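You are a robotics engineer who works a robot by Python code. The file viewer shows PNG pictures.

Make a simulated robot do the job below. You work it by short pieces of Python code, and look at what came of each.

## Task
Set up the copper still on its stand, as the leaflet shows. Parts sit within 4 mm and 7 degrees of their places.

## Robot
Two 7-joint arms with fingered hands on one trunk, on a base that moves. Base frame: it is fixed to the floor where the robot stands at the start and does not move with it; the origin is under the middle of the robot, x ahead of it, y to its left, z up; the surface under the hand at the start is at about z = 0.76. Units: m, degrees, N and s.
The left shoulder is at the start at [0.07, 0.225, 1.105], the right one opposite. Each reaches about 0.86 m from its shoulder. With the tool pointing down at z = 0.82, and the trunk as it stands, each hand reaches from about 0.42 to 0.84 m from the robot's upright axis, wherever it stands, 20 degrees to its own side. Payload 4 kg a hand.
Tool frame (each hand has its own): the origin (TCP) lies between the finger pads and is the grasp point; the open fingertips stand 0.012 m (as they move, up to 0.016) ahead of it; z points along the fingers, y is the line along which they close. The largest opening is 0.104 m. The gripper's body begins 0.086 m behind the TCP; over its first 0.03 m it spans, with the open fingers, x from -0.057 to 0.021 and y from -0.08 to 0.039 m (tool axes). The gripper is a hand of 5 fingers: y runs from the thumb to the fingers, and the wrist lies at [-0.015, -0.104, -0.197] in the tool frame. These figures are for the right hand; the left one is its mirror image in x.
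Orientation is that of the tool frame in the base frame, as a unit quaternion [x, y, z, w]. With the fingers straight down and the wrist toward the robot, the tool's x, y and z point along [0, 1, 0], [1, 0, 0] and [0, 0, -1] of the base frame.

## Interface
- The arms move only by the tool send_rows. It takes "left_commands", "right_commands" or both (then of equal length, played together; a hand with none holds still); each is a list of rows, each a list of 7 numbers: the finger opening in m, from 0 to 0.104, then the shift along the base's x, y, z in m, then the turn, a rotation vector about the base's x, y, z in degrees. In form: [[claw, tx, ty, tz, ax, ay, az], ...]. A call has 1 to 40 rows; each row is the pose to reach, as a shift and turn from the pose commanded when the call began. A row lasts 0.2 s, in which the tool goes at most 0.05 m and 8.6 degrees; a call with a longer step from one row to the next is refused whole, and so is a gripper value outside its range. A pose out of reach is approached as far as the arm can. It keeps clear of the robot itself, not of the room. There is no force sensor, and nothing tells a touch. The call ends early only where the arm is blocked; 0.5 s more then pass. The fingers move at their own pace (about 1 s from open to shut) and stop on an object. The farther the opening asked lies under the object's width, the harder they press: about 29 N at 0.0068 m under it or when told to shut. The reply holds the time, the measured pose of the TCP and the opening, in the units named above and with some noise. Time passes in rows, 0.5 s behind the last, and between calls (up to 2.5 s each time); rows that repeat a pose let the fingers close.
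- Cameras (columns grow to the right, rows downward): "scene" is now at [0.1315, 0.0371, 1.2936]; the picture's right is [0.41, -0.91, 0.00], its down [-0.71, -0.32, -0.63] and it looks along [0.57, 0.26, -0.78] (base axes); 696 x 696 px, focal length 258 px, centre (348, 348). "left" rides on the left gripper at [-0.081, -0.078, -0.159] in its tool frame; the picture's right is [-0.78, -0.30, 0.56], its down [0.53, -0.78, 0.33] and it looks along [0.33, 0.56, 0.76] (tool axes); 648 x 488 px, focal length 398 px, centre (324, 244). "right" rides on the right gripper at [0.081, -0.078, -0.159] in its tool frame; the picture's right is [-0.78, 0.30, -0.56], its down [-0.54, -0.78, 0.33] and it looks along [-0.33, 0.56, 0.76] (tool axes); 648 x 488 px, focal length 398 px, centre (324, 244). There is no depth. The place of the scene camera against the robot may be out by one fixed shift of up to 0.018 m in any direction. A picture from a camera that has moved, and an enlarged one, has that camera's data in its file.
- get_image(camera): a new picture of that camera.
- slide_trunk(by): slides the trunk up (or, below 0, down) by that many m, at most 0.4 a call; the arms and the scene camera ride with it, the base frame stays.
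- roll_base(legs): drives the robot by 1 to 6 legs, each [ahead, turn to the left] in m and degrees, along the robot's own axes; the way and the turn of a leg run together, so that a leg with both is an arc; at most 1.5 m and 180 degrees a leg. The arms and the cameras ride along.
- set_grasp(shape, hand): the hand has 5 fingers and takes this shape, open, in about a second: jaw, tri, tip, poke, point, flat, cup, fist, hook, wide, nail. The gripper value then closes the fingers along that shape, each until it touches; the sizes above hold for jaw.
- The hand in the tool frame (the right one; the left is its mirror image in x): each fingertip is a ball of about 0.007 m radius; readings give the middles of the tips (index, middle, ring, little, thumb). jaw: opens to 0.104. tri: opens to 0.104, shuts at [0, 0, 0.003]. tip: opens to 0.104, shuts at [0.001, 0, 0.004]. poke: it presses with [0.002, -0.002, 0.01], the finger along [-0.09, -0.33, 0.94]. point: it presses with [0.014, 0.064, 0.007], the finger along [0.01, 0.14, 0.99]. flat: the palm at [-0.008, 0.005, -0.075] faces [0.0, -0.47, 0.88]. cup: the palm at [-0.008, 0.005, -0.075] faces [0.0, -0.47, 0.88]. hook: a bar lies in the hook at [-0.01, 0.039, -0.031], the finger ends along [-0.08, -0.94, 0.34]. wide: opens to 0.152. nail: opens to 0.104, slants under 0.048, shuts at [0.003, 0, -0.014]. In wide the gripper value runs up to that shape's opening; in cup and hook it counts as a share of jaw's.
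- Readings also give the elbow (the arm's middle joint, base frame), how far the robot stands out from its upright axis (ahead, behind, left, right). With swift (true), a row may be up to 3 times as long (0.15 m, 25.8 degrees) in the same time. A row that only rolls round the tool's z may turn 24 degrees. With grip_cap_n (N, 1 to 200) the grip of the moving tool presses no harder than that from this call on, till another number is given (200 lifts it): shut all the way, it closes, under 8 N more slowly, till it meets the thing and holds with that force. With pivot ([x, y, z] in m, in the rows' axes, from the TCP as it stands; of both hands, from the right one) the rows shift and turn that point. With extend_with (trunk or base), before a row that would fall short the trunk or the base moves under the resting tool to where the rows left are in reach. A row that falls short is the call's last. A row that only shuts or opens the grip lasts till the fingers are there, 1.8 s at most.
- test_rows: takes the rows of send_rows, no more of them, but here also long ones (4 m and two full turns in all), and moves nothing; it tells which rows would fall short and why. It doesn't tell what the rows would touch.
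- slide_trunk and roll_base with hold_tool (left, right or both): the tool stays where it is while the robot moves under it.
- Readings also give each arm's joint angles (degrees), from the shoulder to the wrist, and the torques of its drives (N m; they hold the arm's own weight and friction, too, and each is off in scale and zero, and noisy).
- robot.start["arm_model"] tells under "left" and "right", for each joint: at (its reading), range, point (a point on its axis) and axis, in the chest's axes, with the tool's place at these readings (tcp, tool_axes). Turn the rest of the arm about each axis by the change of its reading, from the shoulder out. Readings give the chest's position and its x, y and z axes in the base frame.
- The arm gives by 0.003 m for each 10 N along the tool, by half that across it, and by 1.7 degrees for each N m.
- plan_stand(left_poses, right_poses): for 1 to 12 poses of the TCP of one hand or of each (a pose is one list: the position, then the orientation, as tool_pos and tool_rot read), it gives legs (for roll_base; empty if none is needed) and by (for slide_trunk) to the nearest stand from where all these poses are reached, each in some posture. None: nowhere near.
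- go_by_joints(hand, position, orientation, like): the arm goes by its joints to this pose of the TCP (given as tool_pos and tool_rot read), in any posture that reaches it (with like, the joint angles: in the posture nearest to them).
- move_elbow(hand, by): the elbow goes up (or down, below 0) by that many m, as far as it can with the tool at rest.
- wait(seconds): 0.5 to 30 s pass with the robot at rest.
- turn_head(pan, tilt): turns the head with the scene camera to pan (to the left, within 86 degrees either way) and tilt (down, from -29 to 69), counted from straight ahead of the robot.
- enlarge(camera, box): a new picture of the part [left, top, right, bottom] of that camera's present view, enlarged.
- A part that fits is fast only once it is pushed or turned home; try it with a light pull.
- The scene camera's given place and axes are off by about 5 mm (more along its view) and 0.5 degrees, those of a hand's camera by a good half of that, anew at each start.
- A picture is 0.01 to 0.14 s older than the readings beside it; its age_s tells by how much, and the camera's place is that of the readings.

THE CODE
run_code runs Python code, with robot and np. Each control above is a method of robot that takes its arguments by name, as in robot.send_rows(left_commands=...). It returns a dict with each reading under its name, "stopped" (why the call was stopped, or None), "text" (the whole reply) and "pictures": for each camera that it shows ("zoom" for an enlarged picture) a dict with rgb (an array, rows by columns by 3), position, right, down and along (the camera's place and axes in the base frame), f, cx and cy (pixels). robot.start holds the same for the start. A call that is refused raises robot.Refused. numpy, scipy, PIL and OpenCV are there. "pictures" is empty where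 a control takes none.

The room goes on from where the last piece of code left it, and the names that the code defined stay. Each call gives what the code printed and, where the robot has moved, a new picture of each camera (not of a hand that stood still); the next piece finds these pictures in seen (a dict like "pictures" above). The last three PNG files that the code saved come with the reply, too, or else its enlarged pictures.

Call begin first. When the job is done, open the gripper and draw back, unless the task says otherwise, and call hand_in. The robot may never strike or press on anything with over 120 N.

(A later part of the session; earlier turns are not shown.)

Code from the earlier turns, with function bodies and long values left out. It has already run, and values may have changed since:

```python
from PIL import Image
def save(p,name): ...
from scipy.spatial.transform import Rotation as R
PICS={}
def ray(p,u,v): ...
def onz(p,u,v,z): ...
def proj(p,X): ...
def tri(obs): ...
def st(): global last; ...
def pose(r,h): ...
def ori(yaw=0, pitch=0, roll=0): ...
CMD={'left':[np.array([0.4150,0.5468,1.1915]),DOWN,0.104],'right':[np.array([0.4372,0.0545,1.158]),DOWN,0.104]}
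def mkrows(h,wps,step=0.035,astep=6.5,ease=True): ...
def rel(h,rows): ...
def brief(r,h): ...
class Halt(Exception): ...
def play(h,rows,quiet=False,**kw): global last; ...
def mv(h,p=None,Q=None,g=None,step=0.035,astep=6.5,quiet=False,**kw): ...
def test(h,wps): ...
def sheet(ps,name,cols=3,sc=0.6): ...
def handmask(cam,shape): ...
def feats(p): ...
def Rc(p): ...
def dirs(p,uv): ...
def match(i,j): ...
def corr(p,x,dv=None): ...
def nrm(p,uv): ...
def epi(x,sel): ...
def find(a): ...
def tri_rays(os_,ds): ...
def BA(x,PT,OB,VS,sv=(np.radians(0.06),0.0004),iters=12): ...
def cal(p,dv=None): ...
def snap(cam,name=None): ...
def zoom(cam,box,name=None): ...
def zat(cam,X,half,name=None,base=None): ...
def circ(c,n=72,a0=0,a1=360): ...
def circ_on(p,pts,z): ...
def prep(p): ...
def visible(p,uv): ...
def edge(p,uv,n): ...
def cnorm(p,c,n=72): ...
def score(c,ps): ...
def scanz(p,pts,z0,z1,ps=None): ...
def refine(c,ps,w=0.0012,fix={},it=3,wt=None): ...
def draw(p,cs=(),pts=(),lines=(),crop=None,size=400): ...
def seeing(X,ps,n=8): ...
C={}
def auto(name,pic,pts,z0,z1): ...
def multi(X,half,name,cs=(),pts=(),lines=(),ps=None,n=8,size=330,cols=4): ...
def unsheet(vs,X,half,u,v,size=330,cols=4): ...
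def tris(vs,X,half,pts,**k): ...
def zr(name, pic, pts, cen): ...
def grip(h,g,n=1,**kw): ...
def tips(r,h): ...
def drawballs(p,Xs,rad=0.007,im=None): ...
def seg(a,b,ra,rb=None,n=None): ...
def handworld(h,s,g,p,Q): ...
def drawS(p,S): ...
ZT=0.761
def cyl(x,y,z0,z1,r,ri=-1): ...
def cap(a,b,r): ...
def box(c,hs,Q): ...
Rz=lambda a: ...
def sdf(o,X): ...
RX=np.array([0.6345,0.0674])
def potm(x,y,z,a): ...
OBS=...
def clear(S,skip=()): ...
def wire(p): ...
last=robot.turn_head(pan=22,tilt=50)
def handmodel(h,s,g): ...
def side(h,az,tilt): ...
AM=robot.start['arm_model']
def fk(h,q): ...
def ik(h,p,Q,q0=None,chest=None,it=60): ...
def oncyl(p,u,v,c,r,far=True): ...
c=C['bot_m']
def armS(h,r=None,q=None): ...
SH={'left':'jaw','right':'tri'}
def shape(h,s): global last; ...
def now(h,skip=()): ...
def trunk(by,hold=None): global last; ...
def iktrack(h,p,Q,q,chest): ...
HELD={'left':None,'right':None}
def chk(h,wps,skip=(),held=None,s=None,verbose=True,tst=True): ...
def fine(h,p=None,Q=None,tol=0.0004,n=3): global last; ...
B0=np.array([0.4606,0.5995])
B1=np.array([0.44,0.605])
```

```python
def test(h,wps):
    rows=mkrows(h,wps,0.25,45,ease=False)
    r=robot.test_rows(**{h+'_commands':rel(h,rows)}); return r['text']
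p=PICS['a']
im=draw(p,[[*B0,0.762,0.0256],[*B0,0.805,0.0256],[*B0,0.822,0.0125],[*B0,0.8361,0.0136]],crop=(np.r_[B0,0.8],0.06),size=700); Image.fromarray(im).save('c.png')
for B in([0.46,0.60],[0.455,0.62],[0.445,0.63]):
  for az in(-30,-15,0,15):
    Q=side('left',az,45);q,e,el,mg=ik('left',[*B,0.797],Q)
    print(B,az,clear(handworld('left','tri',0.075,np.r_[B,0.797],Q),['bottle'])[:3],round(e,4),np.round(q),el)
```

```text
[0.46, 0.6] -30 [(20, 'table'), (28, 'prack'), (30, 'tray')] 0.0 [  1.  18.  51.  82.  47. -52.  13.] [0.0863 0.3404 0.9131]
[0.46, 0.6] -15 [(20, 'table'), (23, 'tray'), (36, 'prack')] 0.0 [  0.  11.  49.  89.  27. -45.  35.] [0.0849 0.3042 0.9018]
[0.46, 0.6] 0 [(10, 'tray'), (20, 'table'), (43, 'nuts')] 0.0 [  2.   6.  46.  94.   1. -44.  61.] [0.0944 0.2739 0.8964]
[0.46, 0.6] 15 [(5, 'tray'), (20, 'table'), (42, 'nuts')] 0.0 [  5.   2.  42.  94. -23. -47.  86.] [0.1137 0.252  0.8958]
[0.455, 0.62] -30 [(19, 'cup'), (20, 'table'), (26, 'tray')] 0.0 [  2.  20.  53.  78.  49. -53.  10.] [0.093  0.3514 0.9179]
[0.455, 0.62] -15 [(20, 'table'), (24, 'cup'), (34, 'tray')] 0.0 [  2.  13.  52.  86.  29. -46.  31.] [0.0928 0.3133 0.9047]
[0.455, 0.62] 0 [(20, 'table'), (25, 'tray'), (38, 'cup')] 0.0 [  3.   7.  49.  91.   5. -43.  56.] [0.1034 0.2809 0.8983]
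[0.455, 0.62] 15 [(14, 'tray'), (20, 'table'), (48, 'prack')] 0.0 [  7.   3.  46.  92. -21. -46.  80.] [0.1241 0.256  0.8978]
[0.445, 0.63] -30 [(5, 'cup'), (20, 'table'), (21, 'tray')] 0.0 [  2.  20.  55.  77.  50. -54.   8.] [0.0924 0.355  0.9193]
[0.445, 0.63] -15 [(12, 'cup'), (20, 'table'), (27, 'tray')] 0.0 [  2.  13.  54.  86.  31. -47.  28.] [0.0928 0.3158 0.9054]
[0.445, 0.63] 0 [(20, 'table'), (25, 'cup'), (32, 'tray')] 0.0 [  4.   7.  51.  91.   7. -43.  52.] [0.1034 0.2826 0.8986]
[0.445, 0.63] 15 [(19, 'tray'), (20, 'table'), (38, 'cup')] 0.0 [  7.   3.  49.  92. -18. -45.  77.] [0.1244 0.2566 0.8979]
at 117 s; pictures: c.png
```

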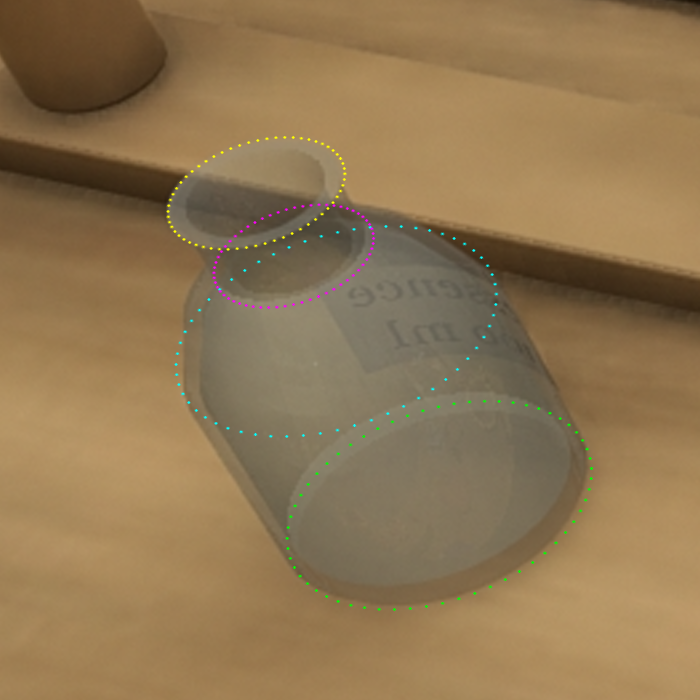

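```python
B1=np.array([0.457,0.608])
mv('left',[0.45,0.60,1.0],ori(65)); now('left')
mv('left',[*B0,0.88],step=0.025); fine('left'); now('left')
mv('left',[*B0,0.8325],step=0.012); fine('left'); now('left',['bottle'])
def look(h,X,half,name='a',extra=(),cs=(),pts=()):
    ps=[zat('scene',X,half),zat(h,X,half)]+[zat(e,X,half) for e in extra]
    sheet([draw(p,cs,pts) for p in ps],name,cols=len(ps),sc=1 if len(ps)<3 else 0.75); return ps
ps=look('left',[*B0,0.82],0.06,cs=[C['bot_m']])
```

```text
left pos [0.4495 0.6012 0.9978] err mm [-0.5  1.2 -2.2] deg [0.02 0.11 0.29] gap 0.0497 q [3.0, 67.0, 12.3, 102.5, 34.5, -95.1, 64.7] trunk 1.2248 stop None
left hand [(100, 'pipe'), (152, 'bottle'), (172, 'prack'), (180, 'cup')] arm [(274, 'coil'), (276, 'white')] elbow [0.0955, 0.5291, 1.1009]
left pos [0.4585 0.5988 0.8779] err mm [-2.1 -0.7 -2.1] deg [ 0.02  0.11 -0.07] gap 0.0497 q [0.6, 58.5, 3.4, 94.9, 24.5, -81.7, 68.2] trunk 1.2247 stop None
left pos [0.4603 0.6009 0.8819] err mm [-0.3  1.4  1.9] deg [ 0.26 -0.41  0.04] gap 0.0497 q [0.6, 58.5, 3.7, 95.2, 24.4, -81.7, 68.4] trunk 1.2247 stop None
left hand [(34, 'pipe'), (39, 'bottle'), (91, 'prack'), (102, 'tray')] arm [(201, 'white'), (210, 'col')] elbow [0.091, 0.5074, 1.0546]
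left pos [0.4594 0.5996 0.8328] err mm [-1.2  0.1  0.3] deg [ 0.17 -0.27  0.04] gap 0.0497 q [0.0, 54.8, 0.9, 90.8, 20.3, -76.1, 69.2] trunk 1.2247 stop None
left pos [0.4609 0.5999 0.8319] err mm [ 0.3  0.4 -0.6] deg [0.02 0.11 0.18] gap 0.0497 q [1.1, 54.6, 0.3, 89.9, 20.5, -76.3, 68.6] trunk 1.2247 stop None
left hand [(28, 'pipe'), (58, 'prack'), (60, 'table'), (62, 'tray')] arm [(167, 'white'), (168, 'bottle')] elbow [0.094, 0.4971, 1.0365]
at 130 s; pictures: scene, left, a.png
```

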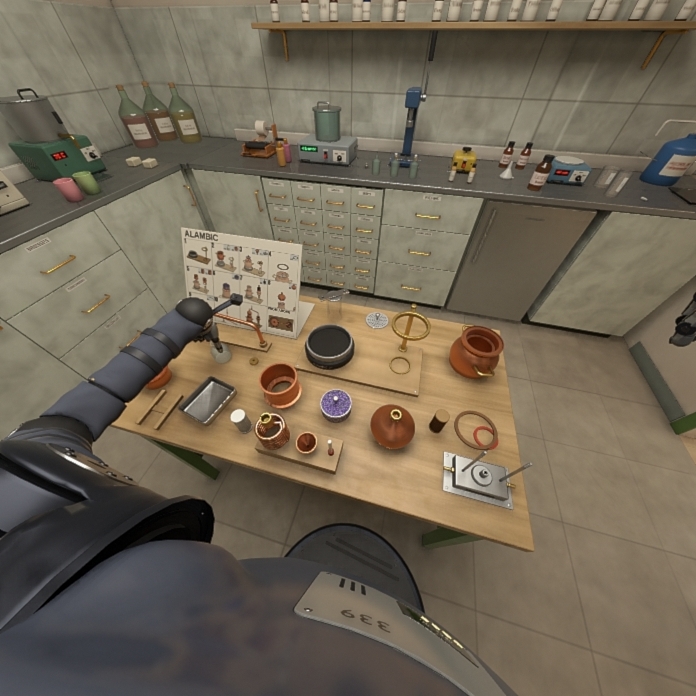

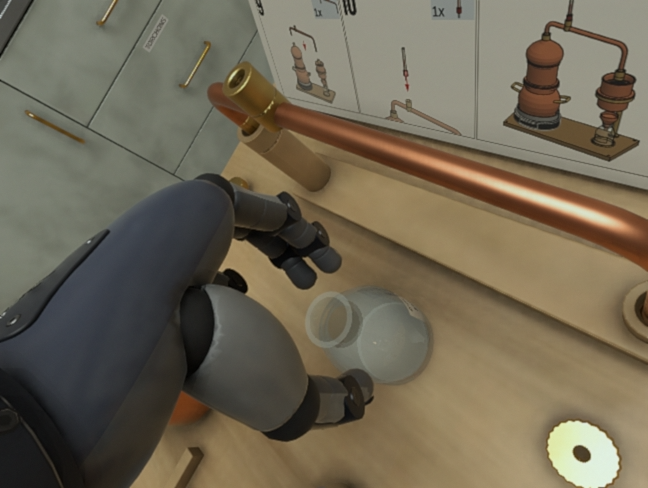

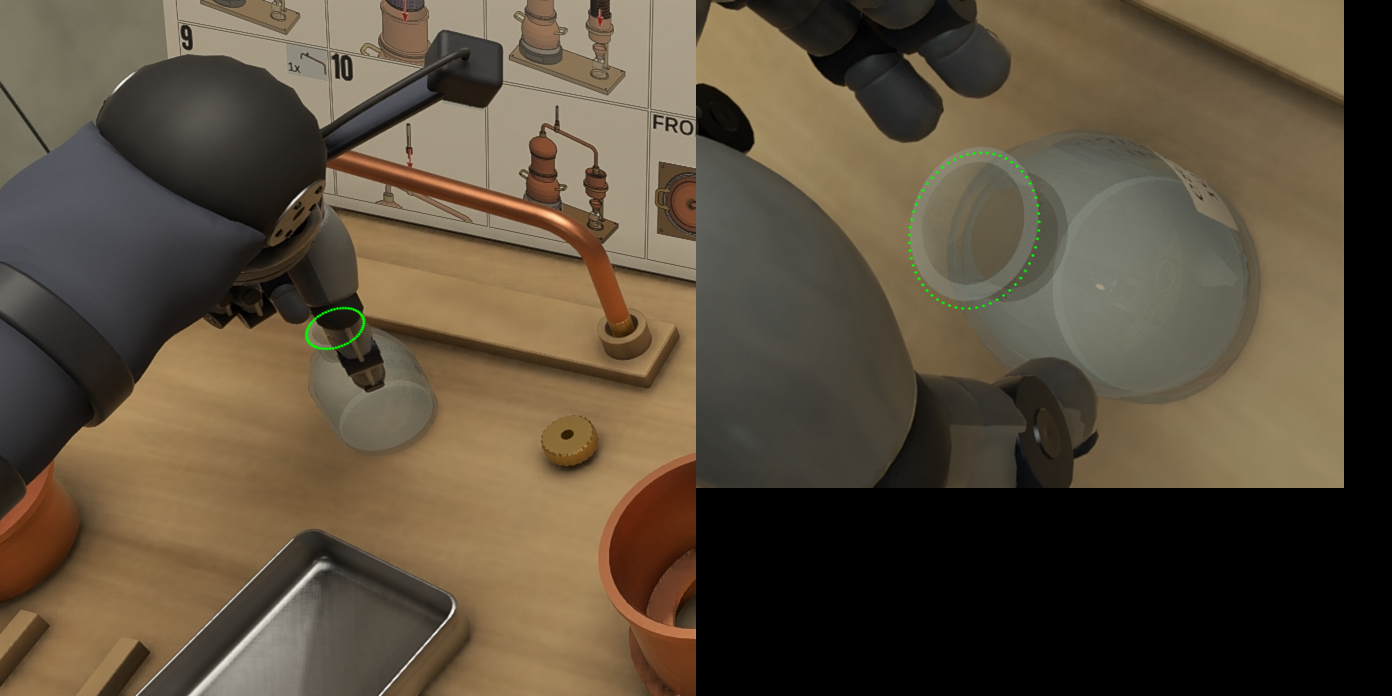

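```python
def close(h,pre,cap,to=0.0):
    p,Q,g=CMD[h]
    if pre is not None: play(h,[(p,Q,pre)],quiet=True,grip_cap_n=cap)
    play(h,[(p,Q,to)]*2,quiet=True,grip_cap_n=cap); st(); brief(last,h); print(last[h+'_fingertips'])
close('left',0.032,8)
ps0=look('left',[*B0,0.82],0.06,'a',cs=[C['bot_m']])
mv('left',CMD['left'][0]+[0,0,0.02],step=0.008); st(); print(last['left_fingertips'])
ps=look('left',[*B0,0.83],0.06,'b',cs=[C['bot_m']+[0,0,.02,0],C['bot_b']+[0,0,.02,0]])
```

```text
left pos [0.4609 0.6    0.8317] err mm [ 0.3  0.5 -0.8] deg [0.02 0.11 0.18] gap 0.0189 q [1.1, 54.6, 0.3, 89.9, 20.5, -76.3, 68.6] trunk 1.2247 stop None
[[-0.0089, 0.0162, 0.004], [0.0088, 0.0143, 0.0037], [0.0251, -0.0071, -0.0624], [0.0353, -0.0073, -0.0686], [-0.0004, -0.0179, 0.0032]]
left pos [0.4612 0.5996 0.853 ] err mm [0.6 0.1 0.5] deg [0.02 0.11 0.18] gap 0.0188 q [1.0, 57.0, 1.0, 92.2, 22.8, -78.7, 69.0] trunk 1.2228 stop None
[[-0.0098, 0.0171, 0.0039], [0.0088, 0.0138, 0.0036], [0.0245, -0.0054, -0.0649], [0.0373, -0.005, -0.0713], [-0.0004, -0.0179, 0.0032]]
at 135 s; pictures: scene, left, a.png, b.png
```

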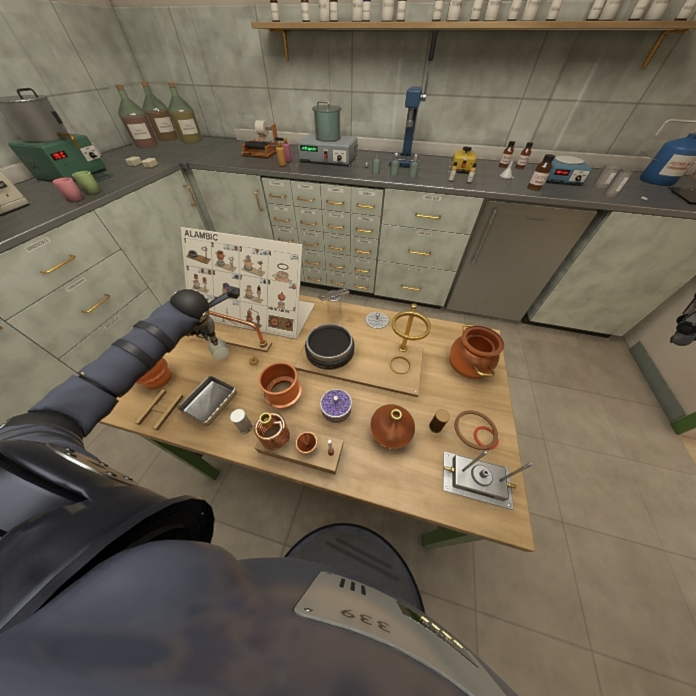

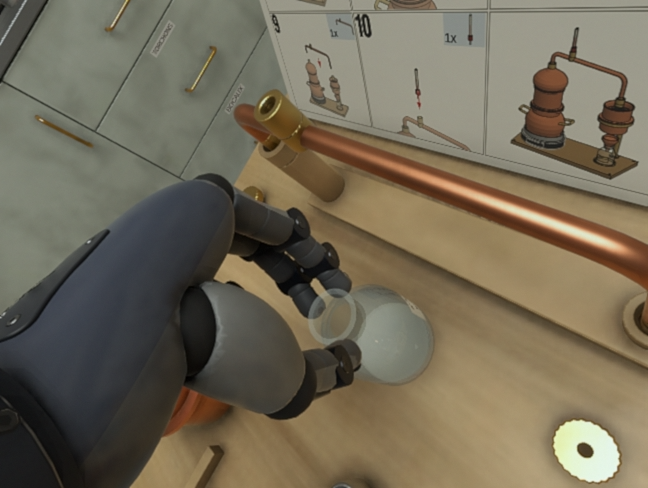

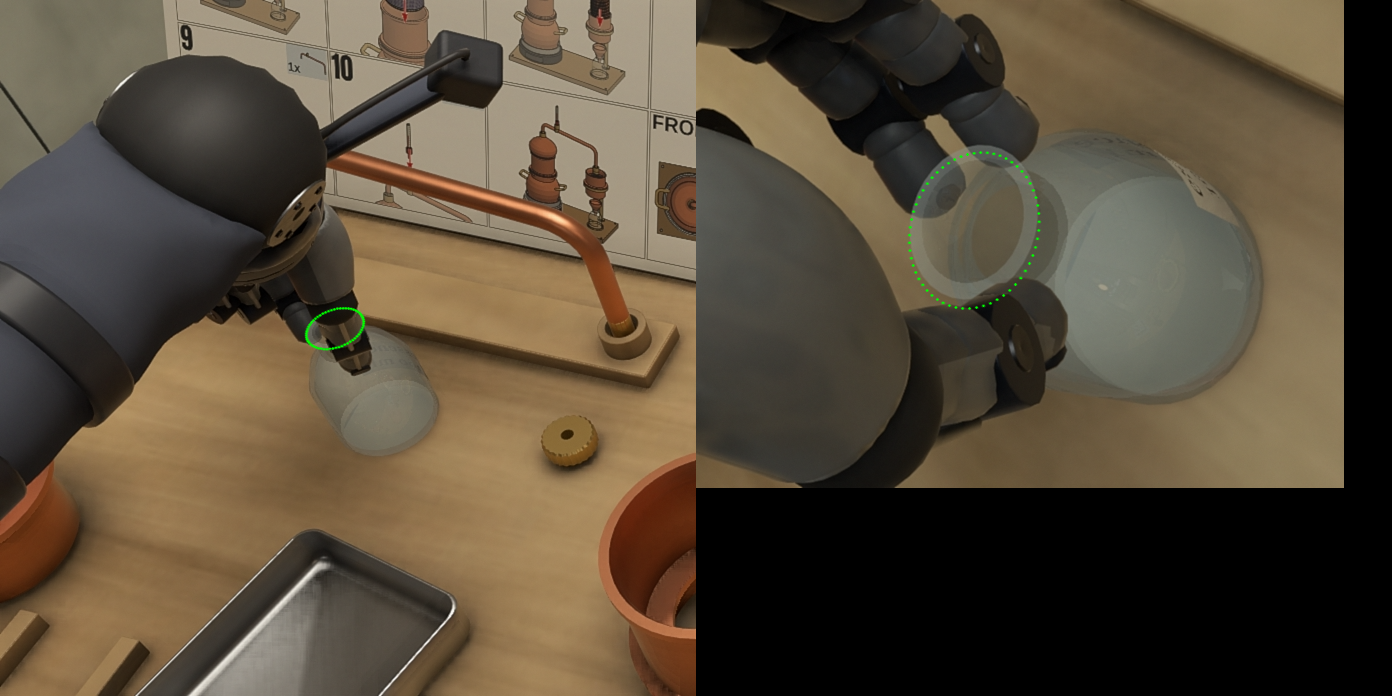

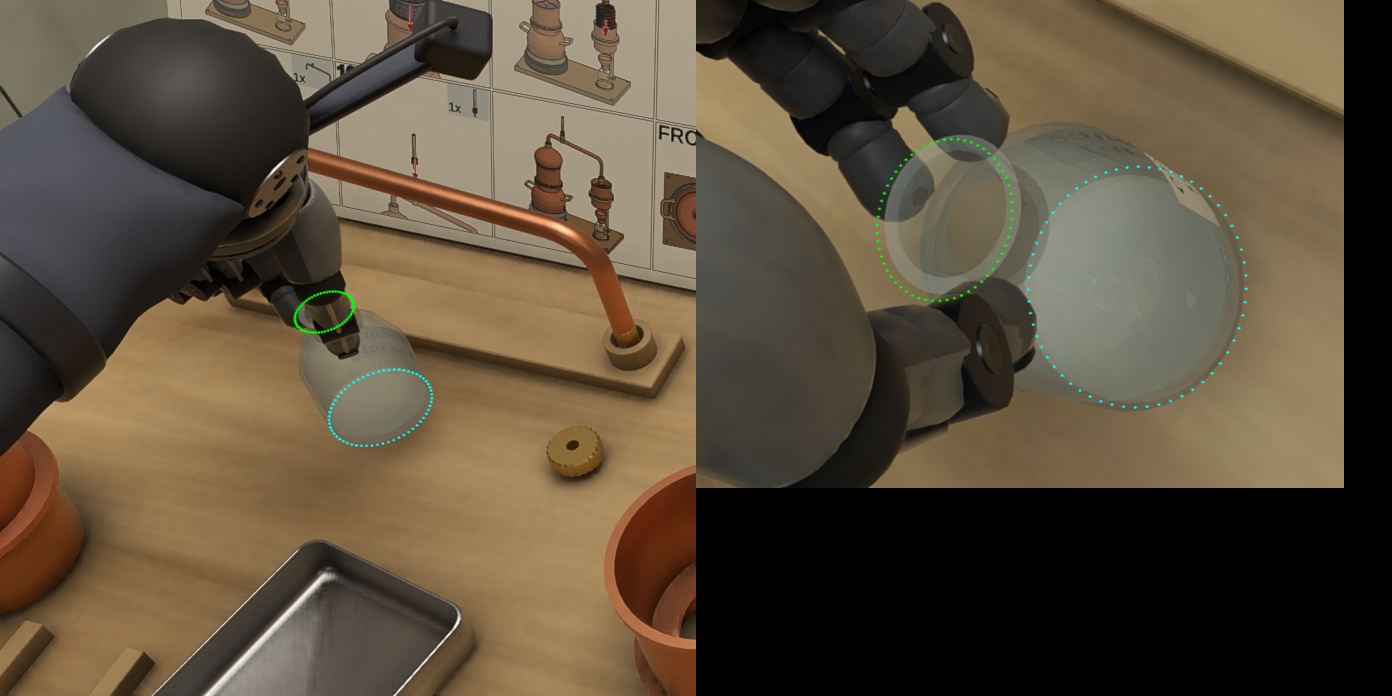

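```python
_hw=handworld
def handworld(h,s,g,p,Q):
    if g<0.001: g=last[h+'_finger_gap']
    return _hw(h,s,g,p,Q)
chk('left',[([0.44,0.60,0.87],ori(0),None),([0.44,0.60,0.87],ori(-85),None),([*B1,0.85],None,None),([*B1,0.832],None,None),(None,None,0.045),([*B1,0.90],None,None)],skip=['bottle'])
```

```text
[0.44 0.6  0.87] hand [(35, 'pipe'), (79, 'tray'), (82, 'prack')] arm [(181, 'cup')] held [] ik 0.0 [-28  71  20  86  83 -44 -15]
[0.44 0.6  0.87] hand [(42, 'pipe'), (84, 'tray'), (99, 'cup')] arm [(135, 'pipe')] held [] ik 0.0 [  47   58  -25   30   88 -104 -121]
[0.457 0.608 0.85 ] hand [(27, 'pipe'), (77, 'tray'), (79, 'table')] arm [(118, 'pipe')] held [] ik 0.0117 [  57   52  -29   14   81 -102 -130]
[0.457 0.608 0.832] hand [(19, 'pipe'), (61, 'table'), (64, 'tray')] arm [(110, 'pipe')] held [] ik 0.0335 [  52   53  -26   20   81 -102 -128]
[0.457 0.608 0.832] hand [(19, 'pipe'), (61, 'table'), (64, 'tray')] arm [(109, 'pipe')] held [] ik 0.0259 [  51   53  -24   20   80 -102 -128]
[0.457 0.608 0.9  ] hand [(26, 'pipe'), (77, 'tray'), (78, 'table')] arm [(118, 'pipe')] held [] ik 0.0132 [  60   54  -26   18   77 -108 -126]
left hand would fall short: row 5, 6, 7, 8 (row 5: the arm is stretched; short by 0.014 m and 0.0 degrees; another posture of the arm reaches the last pose; with extend_with the robot looks for a place from which the rows are in reach)
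at 135 s; pictures: scene
```

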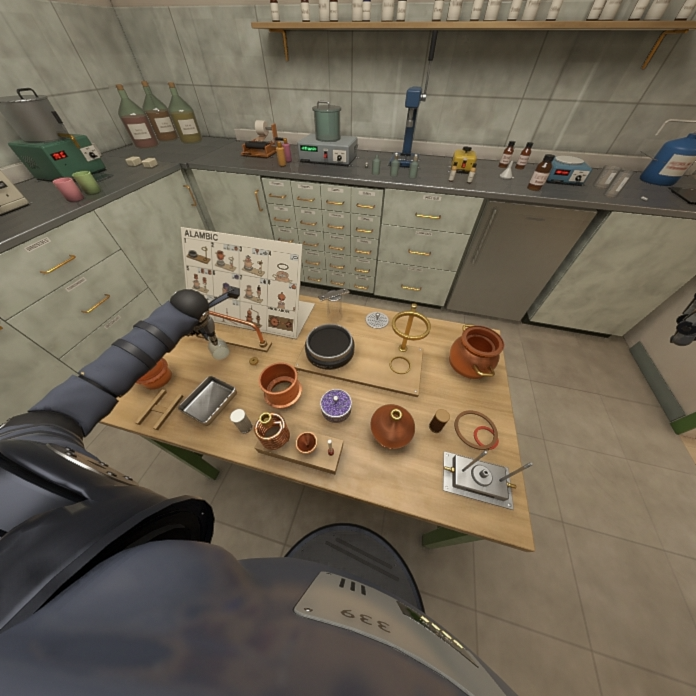

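```python
B1=np.array([0.45,0.622])
chk('left',[([0.44,0.61,0.865],ori(0),None),([0.44,0.61,0.865],ori(-60),None),([*B1,0.85],None,None),([*B1,0.832],None,None),(None,None,0.045),([*B1,0.90],None,None)],skip=['bottle'])
print(clear(handworld('left','tri',0.075,np.r_[B1,0.797],side('left',10,45)),['bottle'])[:3],clear(handworld('left','tri',0.07,np.r_[RX,0.811],side('left',-50,45)),['bottle'])[:3])
```

```text
[0.44  0.61  0.865] hand [(32, 'pipe'), (77, 'tray'), (81, 'prack')] arm [(173, 'cup')] held [] ik 0.0 [-26  71  18  83  85 -43 -18]
[0.44  0.61  0.865] hand [(36, 'pipe'), (82, 'tray'), (90, 'prack')] arm [(154, 'pipe')] held [] ik 0.0 [ 27  64 -12  45  98 -89 -96]
[0.45  0.622 0.85 ] hand [(26, 'pipe'), (78, 'prack'), (79, 'table')] arm [(139, 'pipe')] held [] ik 0.0 [  37   60  -17   33   93  -90 -103]
[0.45  0.622 0.832] hand [(18, 'pipe'), (61, 'table'), (67, 'tray')] arm [(125, 'pipe')] held [] ik 0.0 [  39   58  -18   28   92  -90 -106]
[0.45  0.622 0.832] hand [(18, 'pipe'), (61, 'table'), (65, 'prack')] arm [(125, 'pipe')] held [] ik 0.0 [  39   58  -18   28   92  -90 -106]
[0.45  0.622 0.9  ] hand [(25, 'pipe'), (78, 'prack'), (78, 'table')] arm [(138, 'pipe')] held [] ik 0.0 [ 36  64 -15  41  96 -93 -96]
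every row is in reach
[(18, 'tray'), (20, 'table'), (46, 'cup')] [(15, 'sring'), (17, 'post'), (20, 'board')]
at 135 s; pictures: scene
```

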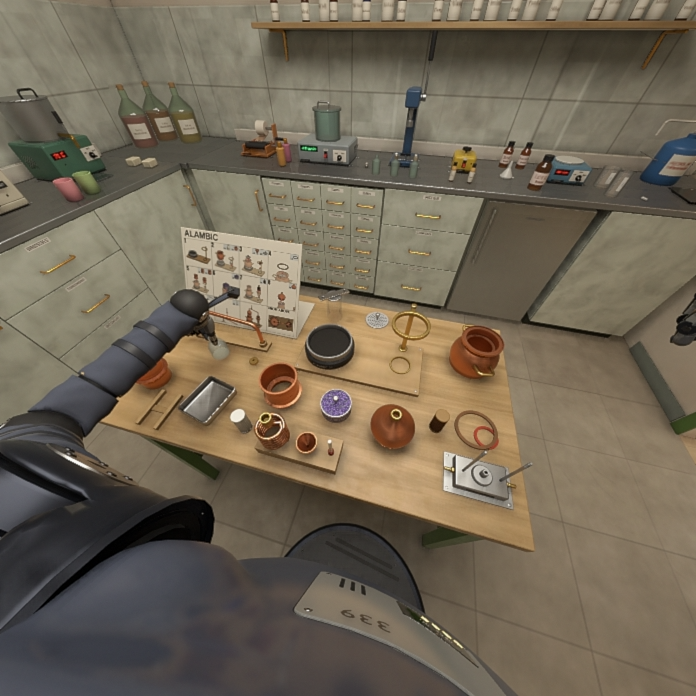

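```python
mv('left',[0.44,0.61,0.865],ori(0),step=0.015); now('left',['bottle'])
mv('left',[0.44,0.61,0.865],ori(-60)); now('left',['bottle'])
mv('left',[*B1,0.842],step=0.01); st(); brief(last,'left')
mv('left',[*B1,0.8315],step=0.004); st(); brief(last,'left')
ps0=look('left',[*B1,0.81],0.06,'a',cs=[[*B1,0.8361,0.0136],[*B1,0.762,0.0256]])
grip('left',0.03); grip('left',0.045); mv('left',[*B1,0.90],step=0.015)
mv('left',[0.42,0.60,0.96],ori(-20)); st()
ps=look('left',[*B1,0.81],0.06,'b',cs=[[*B1,0.8361,0.0136],[*B1,0.762,0.0256]])
print(refine([*B1,0.8361,0.0136],ps,w=0.003,fix={2:0.8361,3:0.0136}))
```

```text
left pos [0.4413 0.6095 0.8654] err mm [ 1.3 -0.5  0.4] deg [-0.08 -0.41 -0.16] gap 0.0175 q [-24.6, 70.0, 18.3, 82.8, 84.2, -44.4, -18.8] trunk 1.2253 stop None
left hand [(40, 'pipe'), (82, 'tray'), (91, 'prack'), (94, 'table')] arm [(175, 'cup'), (198, 'pipe')] elbow [0.0436, 0.5357, 1.1193]
left pos [0.4402 0.6095 0.8658] err mm [ 0.2 -0.5  0.8] deg [-0.05 -0.25 -0.23] gap 0.0175 q [27.6, 62.3, -10.0, 44.1, 95.8, -90.0, -97.4] trunk 1.2253 stop None
left hand [(42, 'pipe'), (85, 'tray'), (93, 'cup'), (94, 'table')] arm [(154, 'pipe'), (169, 'cup')] elbow [0.1597, 0.5166, 1.0957]
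left pos [0.4512 0.6207 0.8414] err mm [ 1.2 -1.3 -0.6] deg [-0.16 -0.28 -0.2 ] gap 0.0175 q [39.0, 57.8, -14.8, 29.1, 89.8, -90.9, -105.6] trunk 1.2253 stop None
left pos [0.4516 0.6208 0.8409] err mm [ 1.6 -1.2 -1.1] deg [-0.05 -0.25 -0.2 ] gap 0.0175 q [39.1, 57.7, -14.9, 28.9, 89.7, -90.8, -105.8] trunk 1.2253 stop None
left pos [0.451  0.6218 0.8329] err mm [ 1.  -0.2  1.4] deg [-0.13 -0.39 -0.2 ] gap 0.0173 q [40.3, 56.7, -15.3, 26.2, 89.0, -90.3, -107.6] trunk 1.2254 stop None
left pos [0.451  0.6217 0.8329] err mm [ 1.  -0.3  1.4] deg [-0.05 -0.25 -0.2 ] gap 0.0173 q [40.2, 56.7, -15.3, 26.2, 89.0, -90.3, -107.6] trunk 1.2253 stop None
left pos [0.4512 0.6221 0.9016] err mm [1.2 0.1 1.6] deg [-0.05 -0.25 -0.2 ] gap 0.0434 q [36.3, 62.5, -11.6, 39.9, 91.9, -94.8, -97.2] trunk 1.2253 stop None
left pos [0.421  0.5991 0.9599] err mm [ 1.  -0.9 -0.1] deg [ 0.13 -0.19 -0.04] gap 0.0434 q [-26.6, 69.8, 37.4, 84.5, 94.3, -67.7, -40.7] trunk 1.2237 stop None
[0.4486 0.6227 0.8361 0.0136]
at 152 s; pictures: scene, left, a.png, b.png
```

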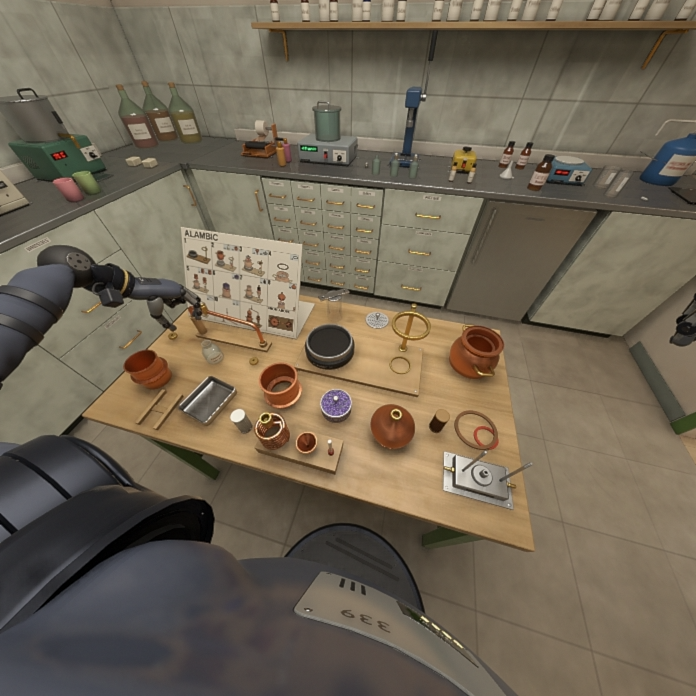

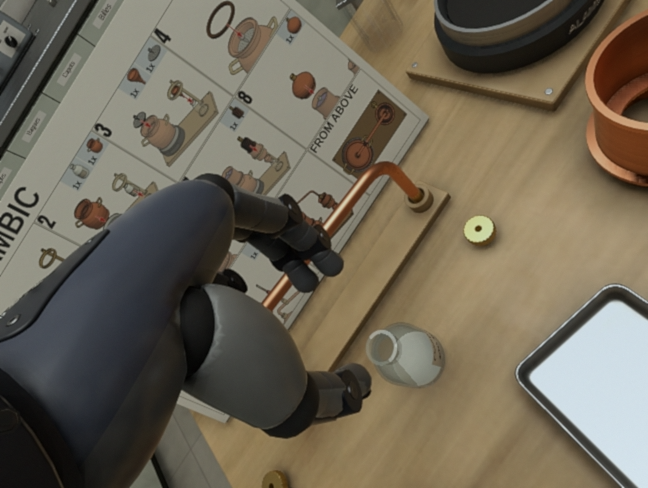

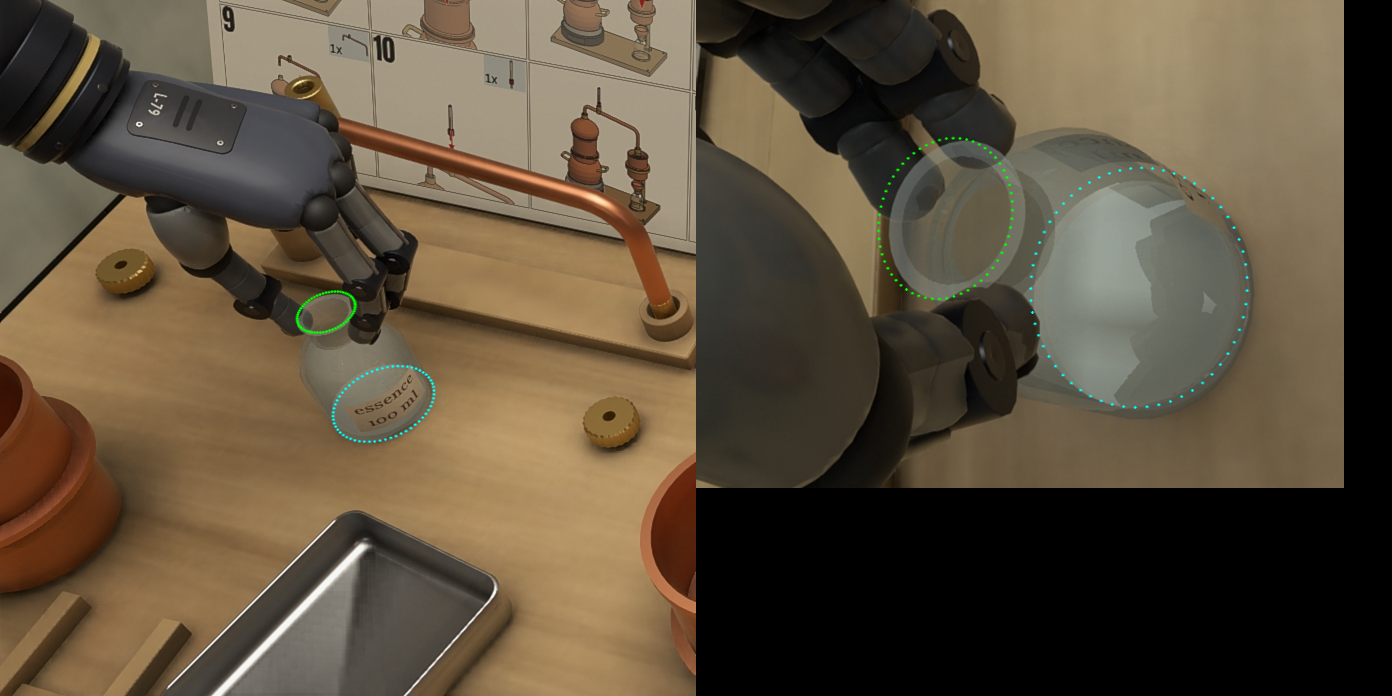

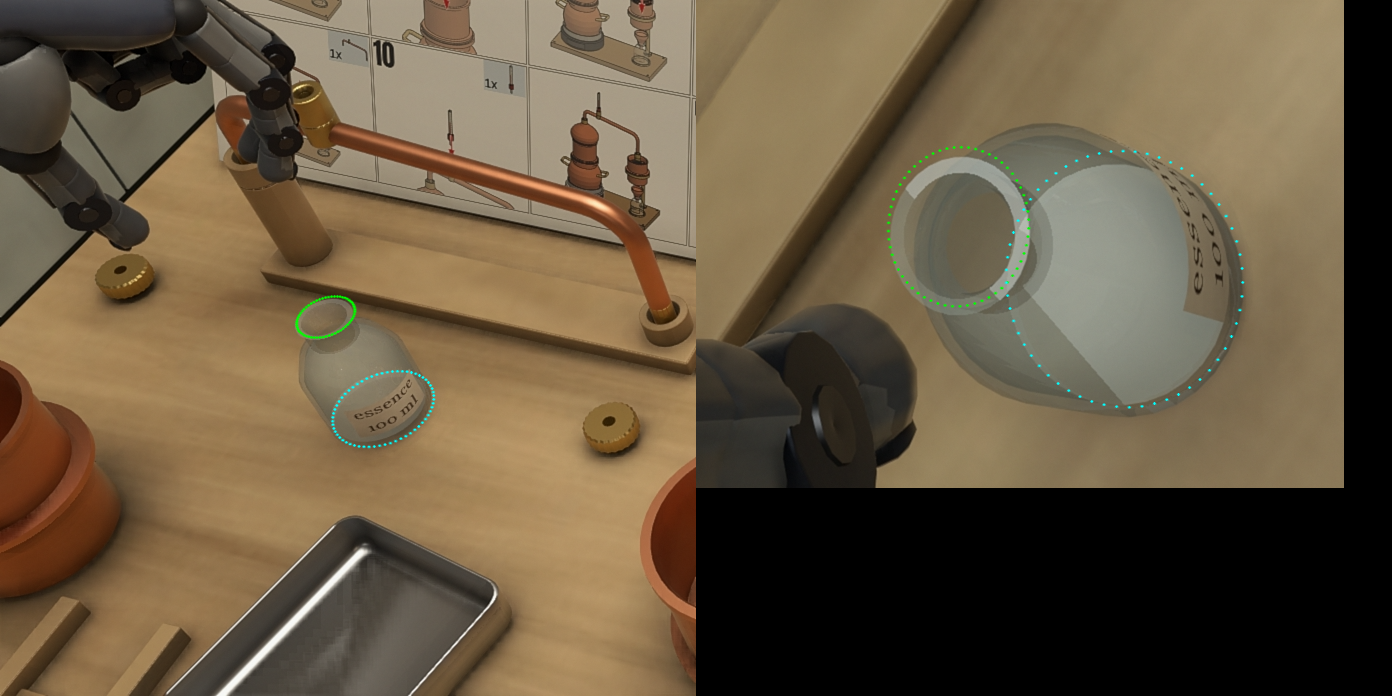

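```python
B1=np.array([0.4486,0.6227]); OBS['bottle']=[cyl(*B1,ZT,0.812,0.0256),cyl(*B1,ZT,0.8361,0.0136)]
print([oncyl(ps[1],u,v,B1,0.0253,False) for u,v in[(487,310),(526,320)]],[oncyl(ps[0],u,v,B1,0.0253,False) for u,v in[(351,408),(364,437),(411,371)]])
az0=10;az1=-50; Q0=side('left',az0,45);Q1=side('left',az1,45)
d0=Q0.apply([0,0,1]); h1=Rz(az1).apply([1,0,0])
chk('left',[([0.41,0.61,0.96],ori(50),0.075),(np.r_[B1,0.797]-d0*0.05+[0,0,0.07],Q0,None),(np.r_[B1,0.797]-d0*0.05,None,None),(np.r_[B1,0.797],None,None),(np.r_[B1,0.95],None,0.05),([0.56,0.165,0.95],Q1,None),(np.r_[RX,0.835]-h1*0.10,None,None),([*RX,0.826],None,None),([*RX,0.811],None,None)])
```

```text
[(-154.0, 0.7929), (-153.5, 0.7721)] [(-144.2, 0.7952), (-150.4, 0.7714), (-57.7, 0.7893)]
[0.41 0.61 0.96] hand [(85, 'pipe'), (113, 'bottle'), (133, 'cup')] arm [(260, 'cup')] held [] ik 0.0 [-31  67  37 107  43 -76  54]
[0.414 0.617 0.902] hand [(66, 'bottle'), (66, 'cup'), (83, 'pipe')] arm [(150, 'white')] held [] ik 0.0 [-19  31  32 112   0 -66 104]
[0.414 0.617 0.832] hand [(29, 'bottle'), (30, 'cup'), (42, 'tray')] arm [(97, 'white')] held [] ik 0.0 [-18  26  29 103  -7 -55 107]
[0.449 0.623 0.797] hand [(9, 'bottle'), (18, 'tray'), (20, 'table')] arm [(64, 'white')] held [] ik 0.0 [-11  26  24  92 -12 -50 109]
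[0.449 0.623 0.95 ] hand [(11, 'bottle'), (32, 'tray'), (39, 'table')] arm [(78, 'white')] held [] ik 0.0 [-10  36  31 111   2 -73 101]
[0.56  0.165 0.95 ] hand [(63, 'uring'), (75, 'pipe'), (92, 'col')] arm [(36, 'coil')] held [] ik 0.0 [ 12  24 -19 122   6 -72  86]
[0.57  0.144 0.835] hand [(22, 'heater'), (44, 'board'), (52, 'basket')] arm [(-5, 'coil')] held [] ik 0.0 [  6  19 -23 106  -5 -53  89]
[0.634 0.067 0.826] hand [(22, 'post'), (28, 'heater'), (28, 'sring')] arm [(-3, 'coil')] held [] ik 0.0 [ 17   7 -28  89 -12 -51  91]
[0.634 0.067 0.811] hand [(13, 'sring'), (20, 'board'), (22, 'post')] arm [(9, 'coil')] held [] ik 0.0 [ 17   7 -28  87 -13 -48  92]
every row is in reach
at 152 s; pictures: scene
```

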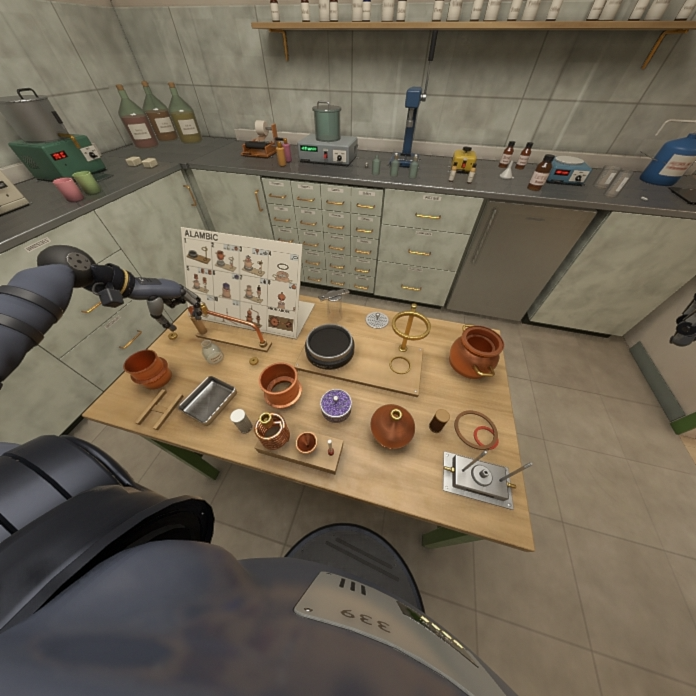

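```python
az0=13;az1=-53; Q0=side('left',az0,45);Q1=side('left',az1,45); d0=Q0.apply([0,0,1]); h1=Rz(az1).apply([1,0,0])
def elbow(h,by):
    global last
    last=robot.move_elbow(hand=h,by=by); st(); brief(last,h); now(h)
mv('left',[0.41,0.61,0.96],ori(50),0.075); now('left')
mv('left',np.r_[B1,0.797]-d0*0.05+[0,0,0.07],Q0); now('left')
elbow('left',0.08)
```

```text
left pos [0.4118 0.61   0.9609] err mm [1.8 0.  0.9] deg [ 0.    0.   -0.24] gap 0.0748 q [-29.9, 66.7, 36.2, 106.5, 42.6, -76.4, 53.1] trunk 1.2253 stop None
left hand [(85, 'pipe'), (114, 'bottle'), (135, 'cup'), (144, 'prack')] arm [(285, 'cup'), (288, 'coil')] elbow [0.0247, 0.5315, 1.1116]
left pos [0.4156 0.6145 0.9025] err mm [ 1.4 -0.2  0.1] deg [ 0.1   0.4  -0.13] gap 0.0748 q [-17.4, 30.5, 30.8, 112.5, -3.5, -68.8, 106.8] trunk 1.2247 stop None
left hand [(66, 'bottle'), (68, 'cup'), (96, 'pipe'), (110, 'tray')] arm [(146, 'white'), (152, 'coil')] elbow [0.0005, 0.4015, 0.9533]
left pos [0.4156 0.6142 0.9022] err mm [ 1.4 -0.5 -0.2] deg [ 0.23 -0.1   0.27] gap 0.0748 q [54.9, -12.8, 95.5, 112.5, -10.3, -52.3, 3.1] trunk 1.225 stop None
left hand [(66, 'bottle'), (67, 'cup'), (97, 'pipe'), (109, 'tray')] arm [(73, 'coil'), (106, 'thermo')] elbow [0.3372, 0.1703, 1.0361]
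at 161 s; pictures: scene, left
```

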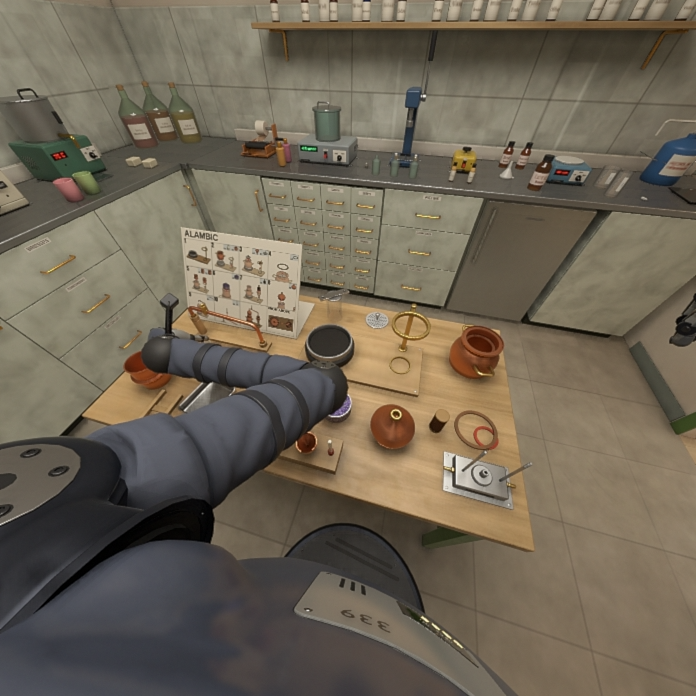

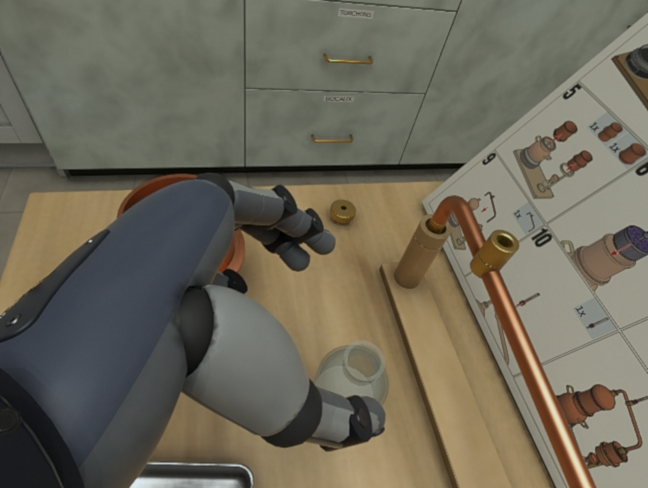

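```python
def selfmotion(h,q,p,Q,dirn,n=200,stepd=2.0):
    out=[];q=np.array(q,float);ch=np.array(last['chest position']);prev=None;rg=np.array(AM[h]['range'])
    for i in range(n):
        t,Rm,pts,axs=fk(h,q); Jm=np.r_[np.cross(axs,t-pts).T,0.2*axs.T]; nv=np.linalg.svd(Jm)[2][-1]
        if prev is None: nv=nv*np.sign(nv[0])*dirn
        elif nv@prev<0: nv=-nv
        prev=nv; q=q+nv*stepd
        for _ in range(2):
            t,Rm,pts,axs=fk(h,q); Jm=np.r_[np.cross(axs,t-pts).T,0.2*axs.T]; e=np.r_[np.array(p)-ch-t,0.2*R.from_matrix(Q.as_matrix()@Rm.T).as_rotvec()]; q=q+np.degrees(np.linalg.pinv(Jm)@e)
        if (q<rg[:,0]).any() or (q>rg[:,1]).any(): break
        out.append((q.copy(),pts[3]+ch))
    return out
for q,el in selfmotion('left',last['left_joint angles'],*pose(last,'left'),-1)[::8]: print(np.round(q),el,clear(armS('left',q=q))[:2])
mv('left',CMD['left'][0]+[0,0,0.2]); now('left')
```

```text
[ 54. -13.  95. 112. -10. -52.   5.] [0.3319 0.1694 1.0313] [(69, 'coil'), (101, 'thermo')]
[ 45. -13.  87. 112. -11. -54.  15.] [0.3024 0.1689 0.9968] [(45, 'coil'), (66, 'thermo')]
[ 37. -12.  79. 112. -12. -56.  26.] [0.2688 0.1747 0.9657] [(25, 'coil'), (43, 'thermo')]
[ 28. -10.  71. 112. -12. -58.  37.] [0.2317 0.1871 0.9393] [(13, 'coil'), (46, 'thermo')]
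[ 20.  -6.  63. 112. -12. -60.  47.] [0.1922 0.206  0.9185] [(18, 'coil'), (68, 'funnel')]
[ 12.  -2.  56. 112. -12. -62.  58.] [0.1515 0.2314 0.9048] [(37, 'coil'), (91, 'funnel')]
[  5.   4.  49. 112. -11. -64.  69.] [0.1113 0.2626 0.8994] [(60, 'coil'), (96, 'white')]
[ -2.  11.  43. 112.  -9. -65.  80.] [0.0735 0.2988 0.903 ] [(89, 'coil'), (107, 'white')]
[ -8.  18.  37. 112.  -8. -67.  91.] [0.0402 0.3382 0.9162] [(116, 'coil'), (121, 'white')]
[-14.  26.  33. 112.  -6. -68. 102.] [0.0133 0.3792 0.9386] [(136, 'white'), (140, 'coil')]
[-20.  35.  28. 112.  -3. -69. 114.] [-0.0057  0.4196  0.9693] [(149, 'white'), (157, 'coil')]
[-26.  43.  24. 112.  -1. -69. 125.] [-0.0158  0.4574  1.007 ] [(158, 'white'), (166, 'coil')]
[-32.  53.  21. 112.   1. -69. 136.] [-0.0164  0.4909  1.0497] [(161, 'white'), (168, 'coil')]
[-38.  62.  20. 112.   4. -69. 147.] [-0.0077  0.5181  1.0951] [(161, 'white'), (168, 'coil')]
[-46.  71.  20. 112.   6. -68. 158.] [0.0088 0.5376 1.1394] [(161, 'white'), (168, 'coil')]
[-56.  78.  24. 112.   7. -67. 166.] [0.0276 0.5482 1.1747] [(161, 'white'), (168, 'coil')]
left pos [0.417  0.6161 1.1032] err mm [2.8 1.4 0.8] deg [0.21 0.16 0.27] gap 0.0748 q [63.4, -4.6, 68.4, 123.5, -36.1, -79.3, 16.1] trunk 1.2254 stop None
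left hand [(215, 'pipe'), (245, 'cup'), (255, 'bottle'), (270, 'prack')] arm [(139, 'coil'), (168, 'thermo')] elbow [0.3706, 0.2174, 1.085]
at 164 s; pictures: scene, left
```

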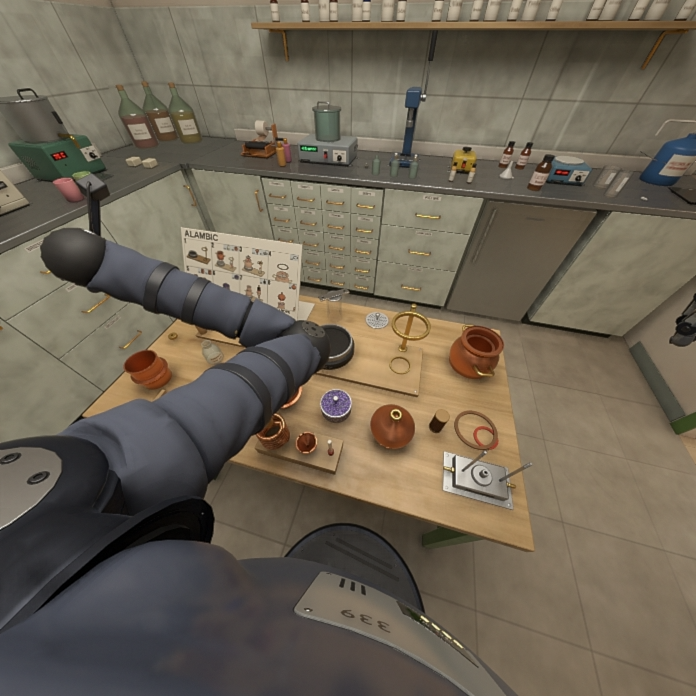

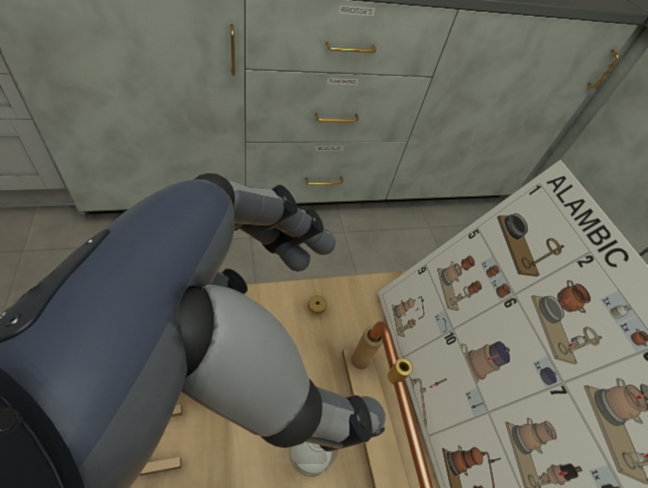

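```python
def trunk(by,hold=None):
    global last
    last=robot.slide_trunk(by=by,**({'hold_tool':hold} if hold else {})); st()
    for h in CMD:
        if hold not in(h,'both'): CMD[h][0]=CMD[h][0]+[0,0,by]
        brief(last,h)
def jpath(h,q1,n=12):
    q0=np.array(last[h+'_joint angles']); ch=np.array(last['chest position']); b=[];a=[]
    for t in np.linspace(0,1,n):
        q=q0+(np.array(q1)-q0)*t; p,Rm,_,_=fk(h,q); b+=clear(handworld(h,SH[h],CMD[h][2],p+ch,R.from_matrix(Rm)))[:1]; a+=clear(armS(h,q=q))[:1]
    return min(b),min(a)
def goj(h,p,Q,like=None):
    global last
    last=robot.go_by_joints(hand=h,position=[float(a) for a in p],orientation=[float(a) for a in Q.as_quat()],**({'like':[float(a) for a in like]} if like is not None else {}))
    CMD[h][0]=np.array(p,float);CMD[h][1]=Q; st(); brief(last,h); now(h)
trunk(0.10)
tp=np.array([0.415,0.615,1.10]); q,e,el,mg=ik('left',tp,Q0,q0=[-17,35,31,112,-3,-69,107]); print(q,e,el,jpath('left',q))
goj('left',tp,Q0,q)
```

```text
left pos [0.416  0.6164 1.2033] err mm [1.8 1.7 0.9] deg [0.16 0.04 0.12] gap 0.0748 q [63.5, -4.6, 68.4, 123.5, -36.1, -79.3, 16.0] trunk 1.3245 stop None
right pos [ 0.4198 -0.2503  1.3184] err mm [-0.2 -0.3 -1.6] deg [-0.11  0.04 -0.03] gap 0.0602 q [118.8, 73.9, -84.2, 118.5, 111.3, -77.9, 5.1] trunk 1.3245 stop None
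[ -4.3547  27.653   39.6006 120.9173  -0.3238 -84.2527  88.6415] 2.575037829472112e-05 [0.0638 0.3902 1.0383] ((213, 'pipe'), (90, 'coil'))
left pos [0.4151 0.6149 1.1003] err mm [ 0.1 -0.1  0.3] deg [0.05 0.03 0.07] gap 0.0748 q [-27.7, 51.8, 35.3, 120.7, 11.6, -81.1, 120.6] trunk 1.3254 stop None
left hand [(213, 'pipe'), (241, 'cup'), (252, 'bottle'), (268, 'prack')] arm [(308, 'coil'), (332, 'white')] elbow [-0.0067, 0.4899, 1.1458]
at 170 s; pictures: scene, right, left
```

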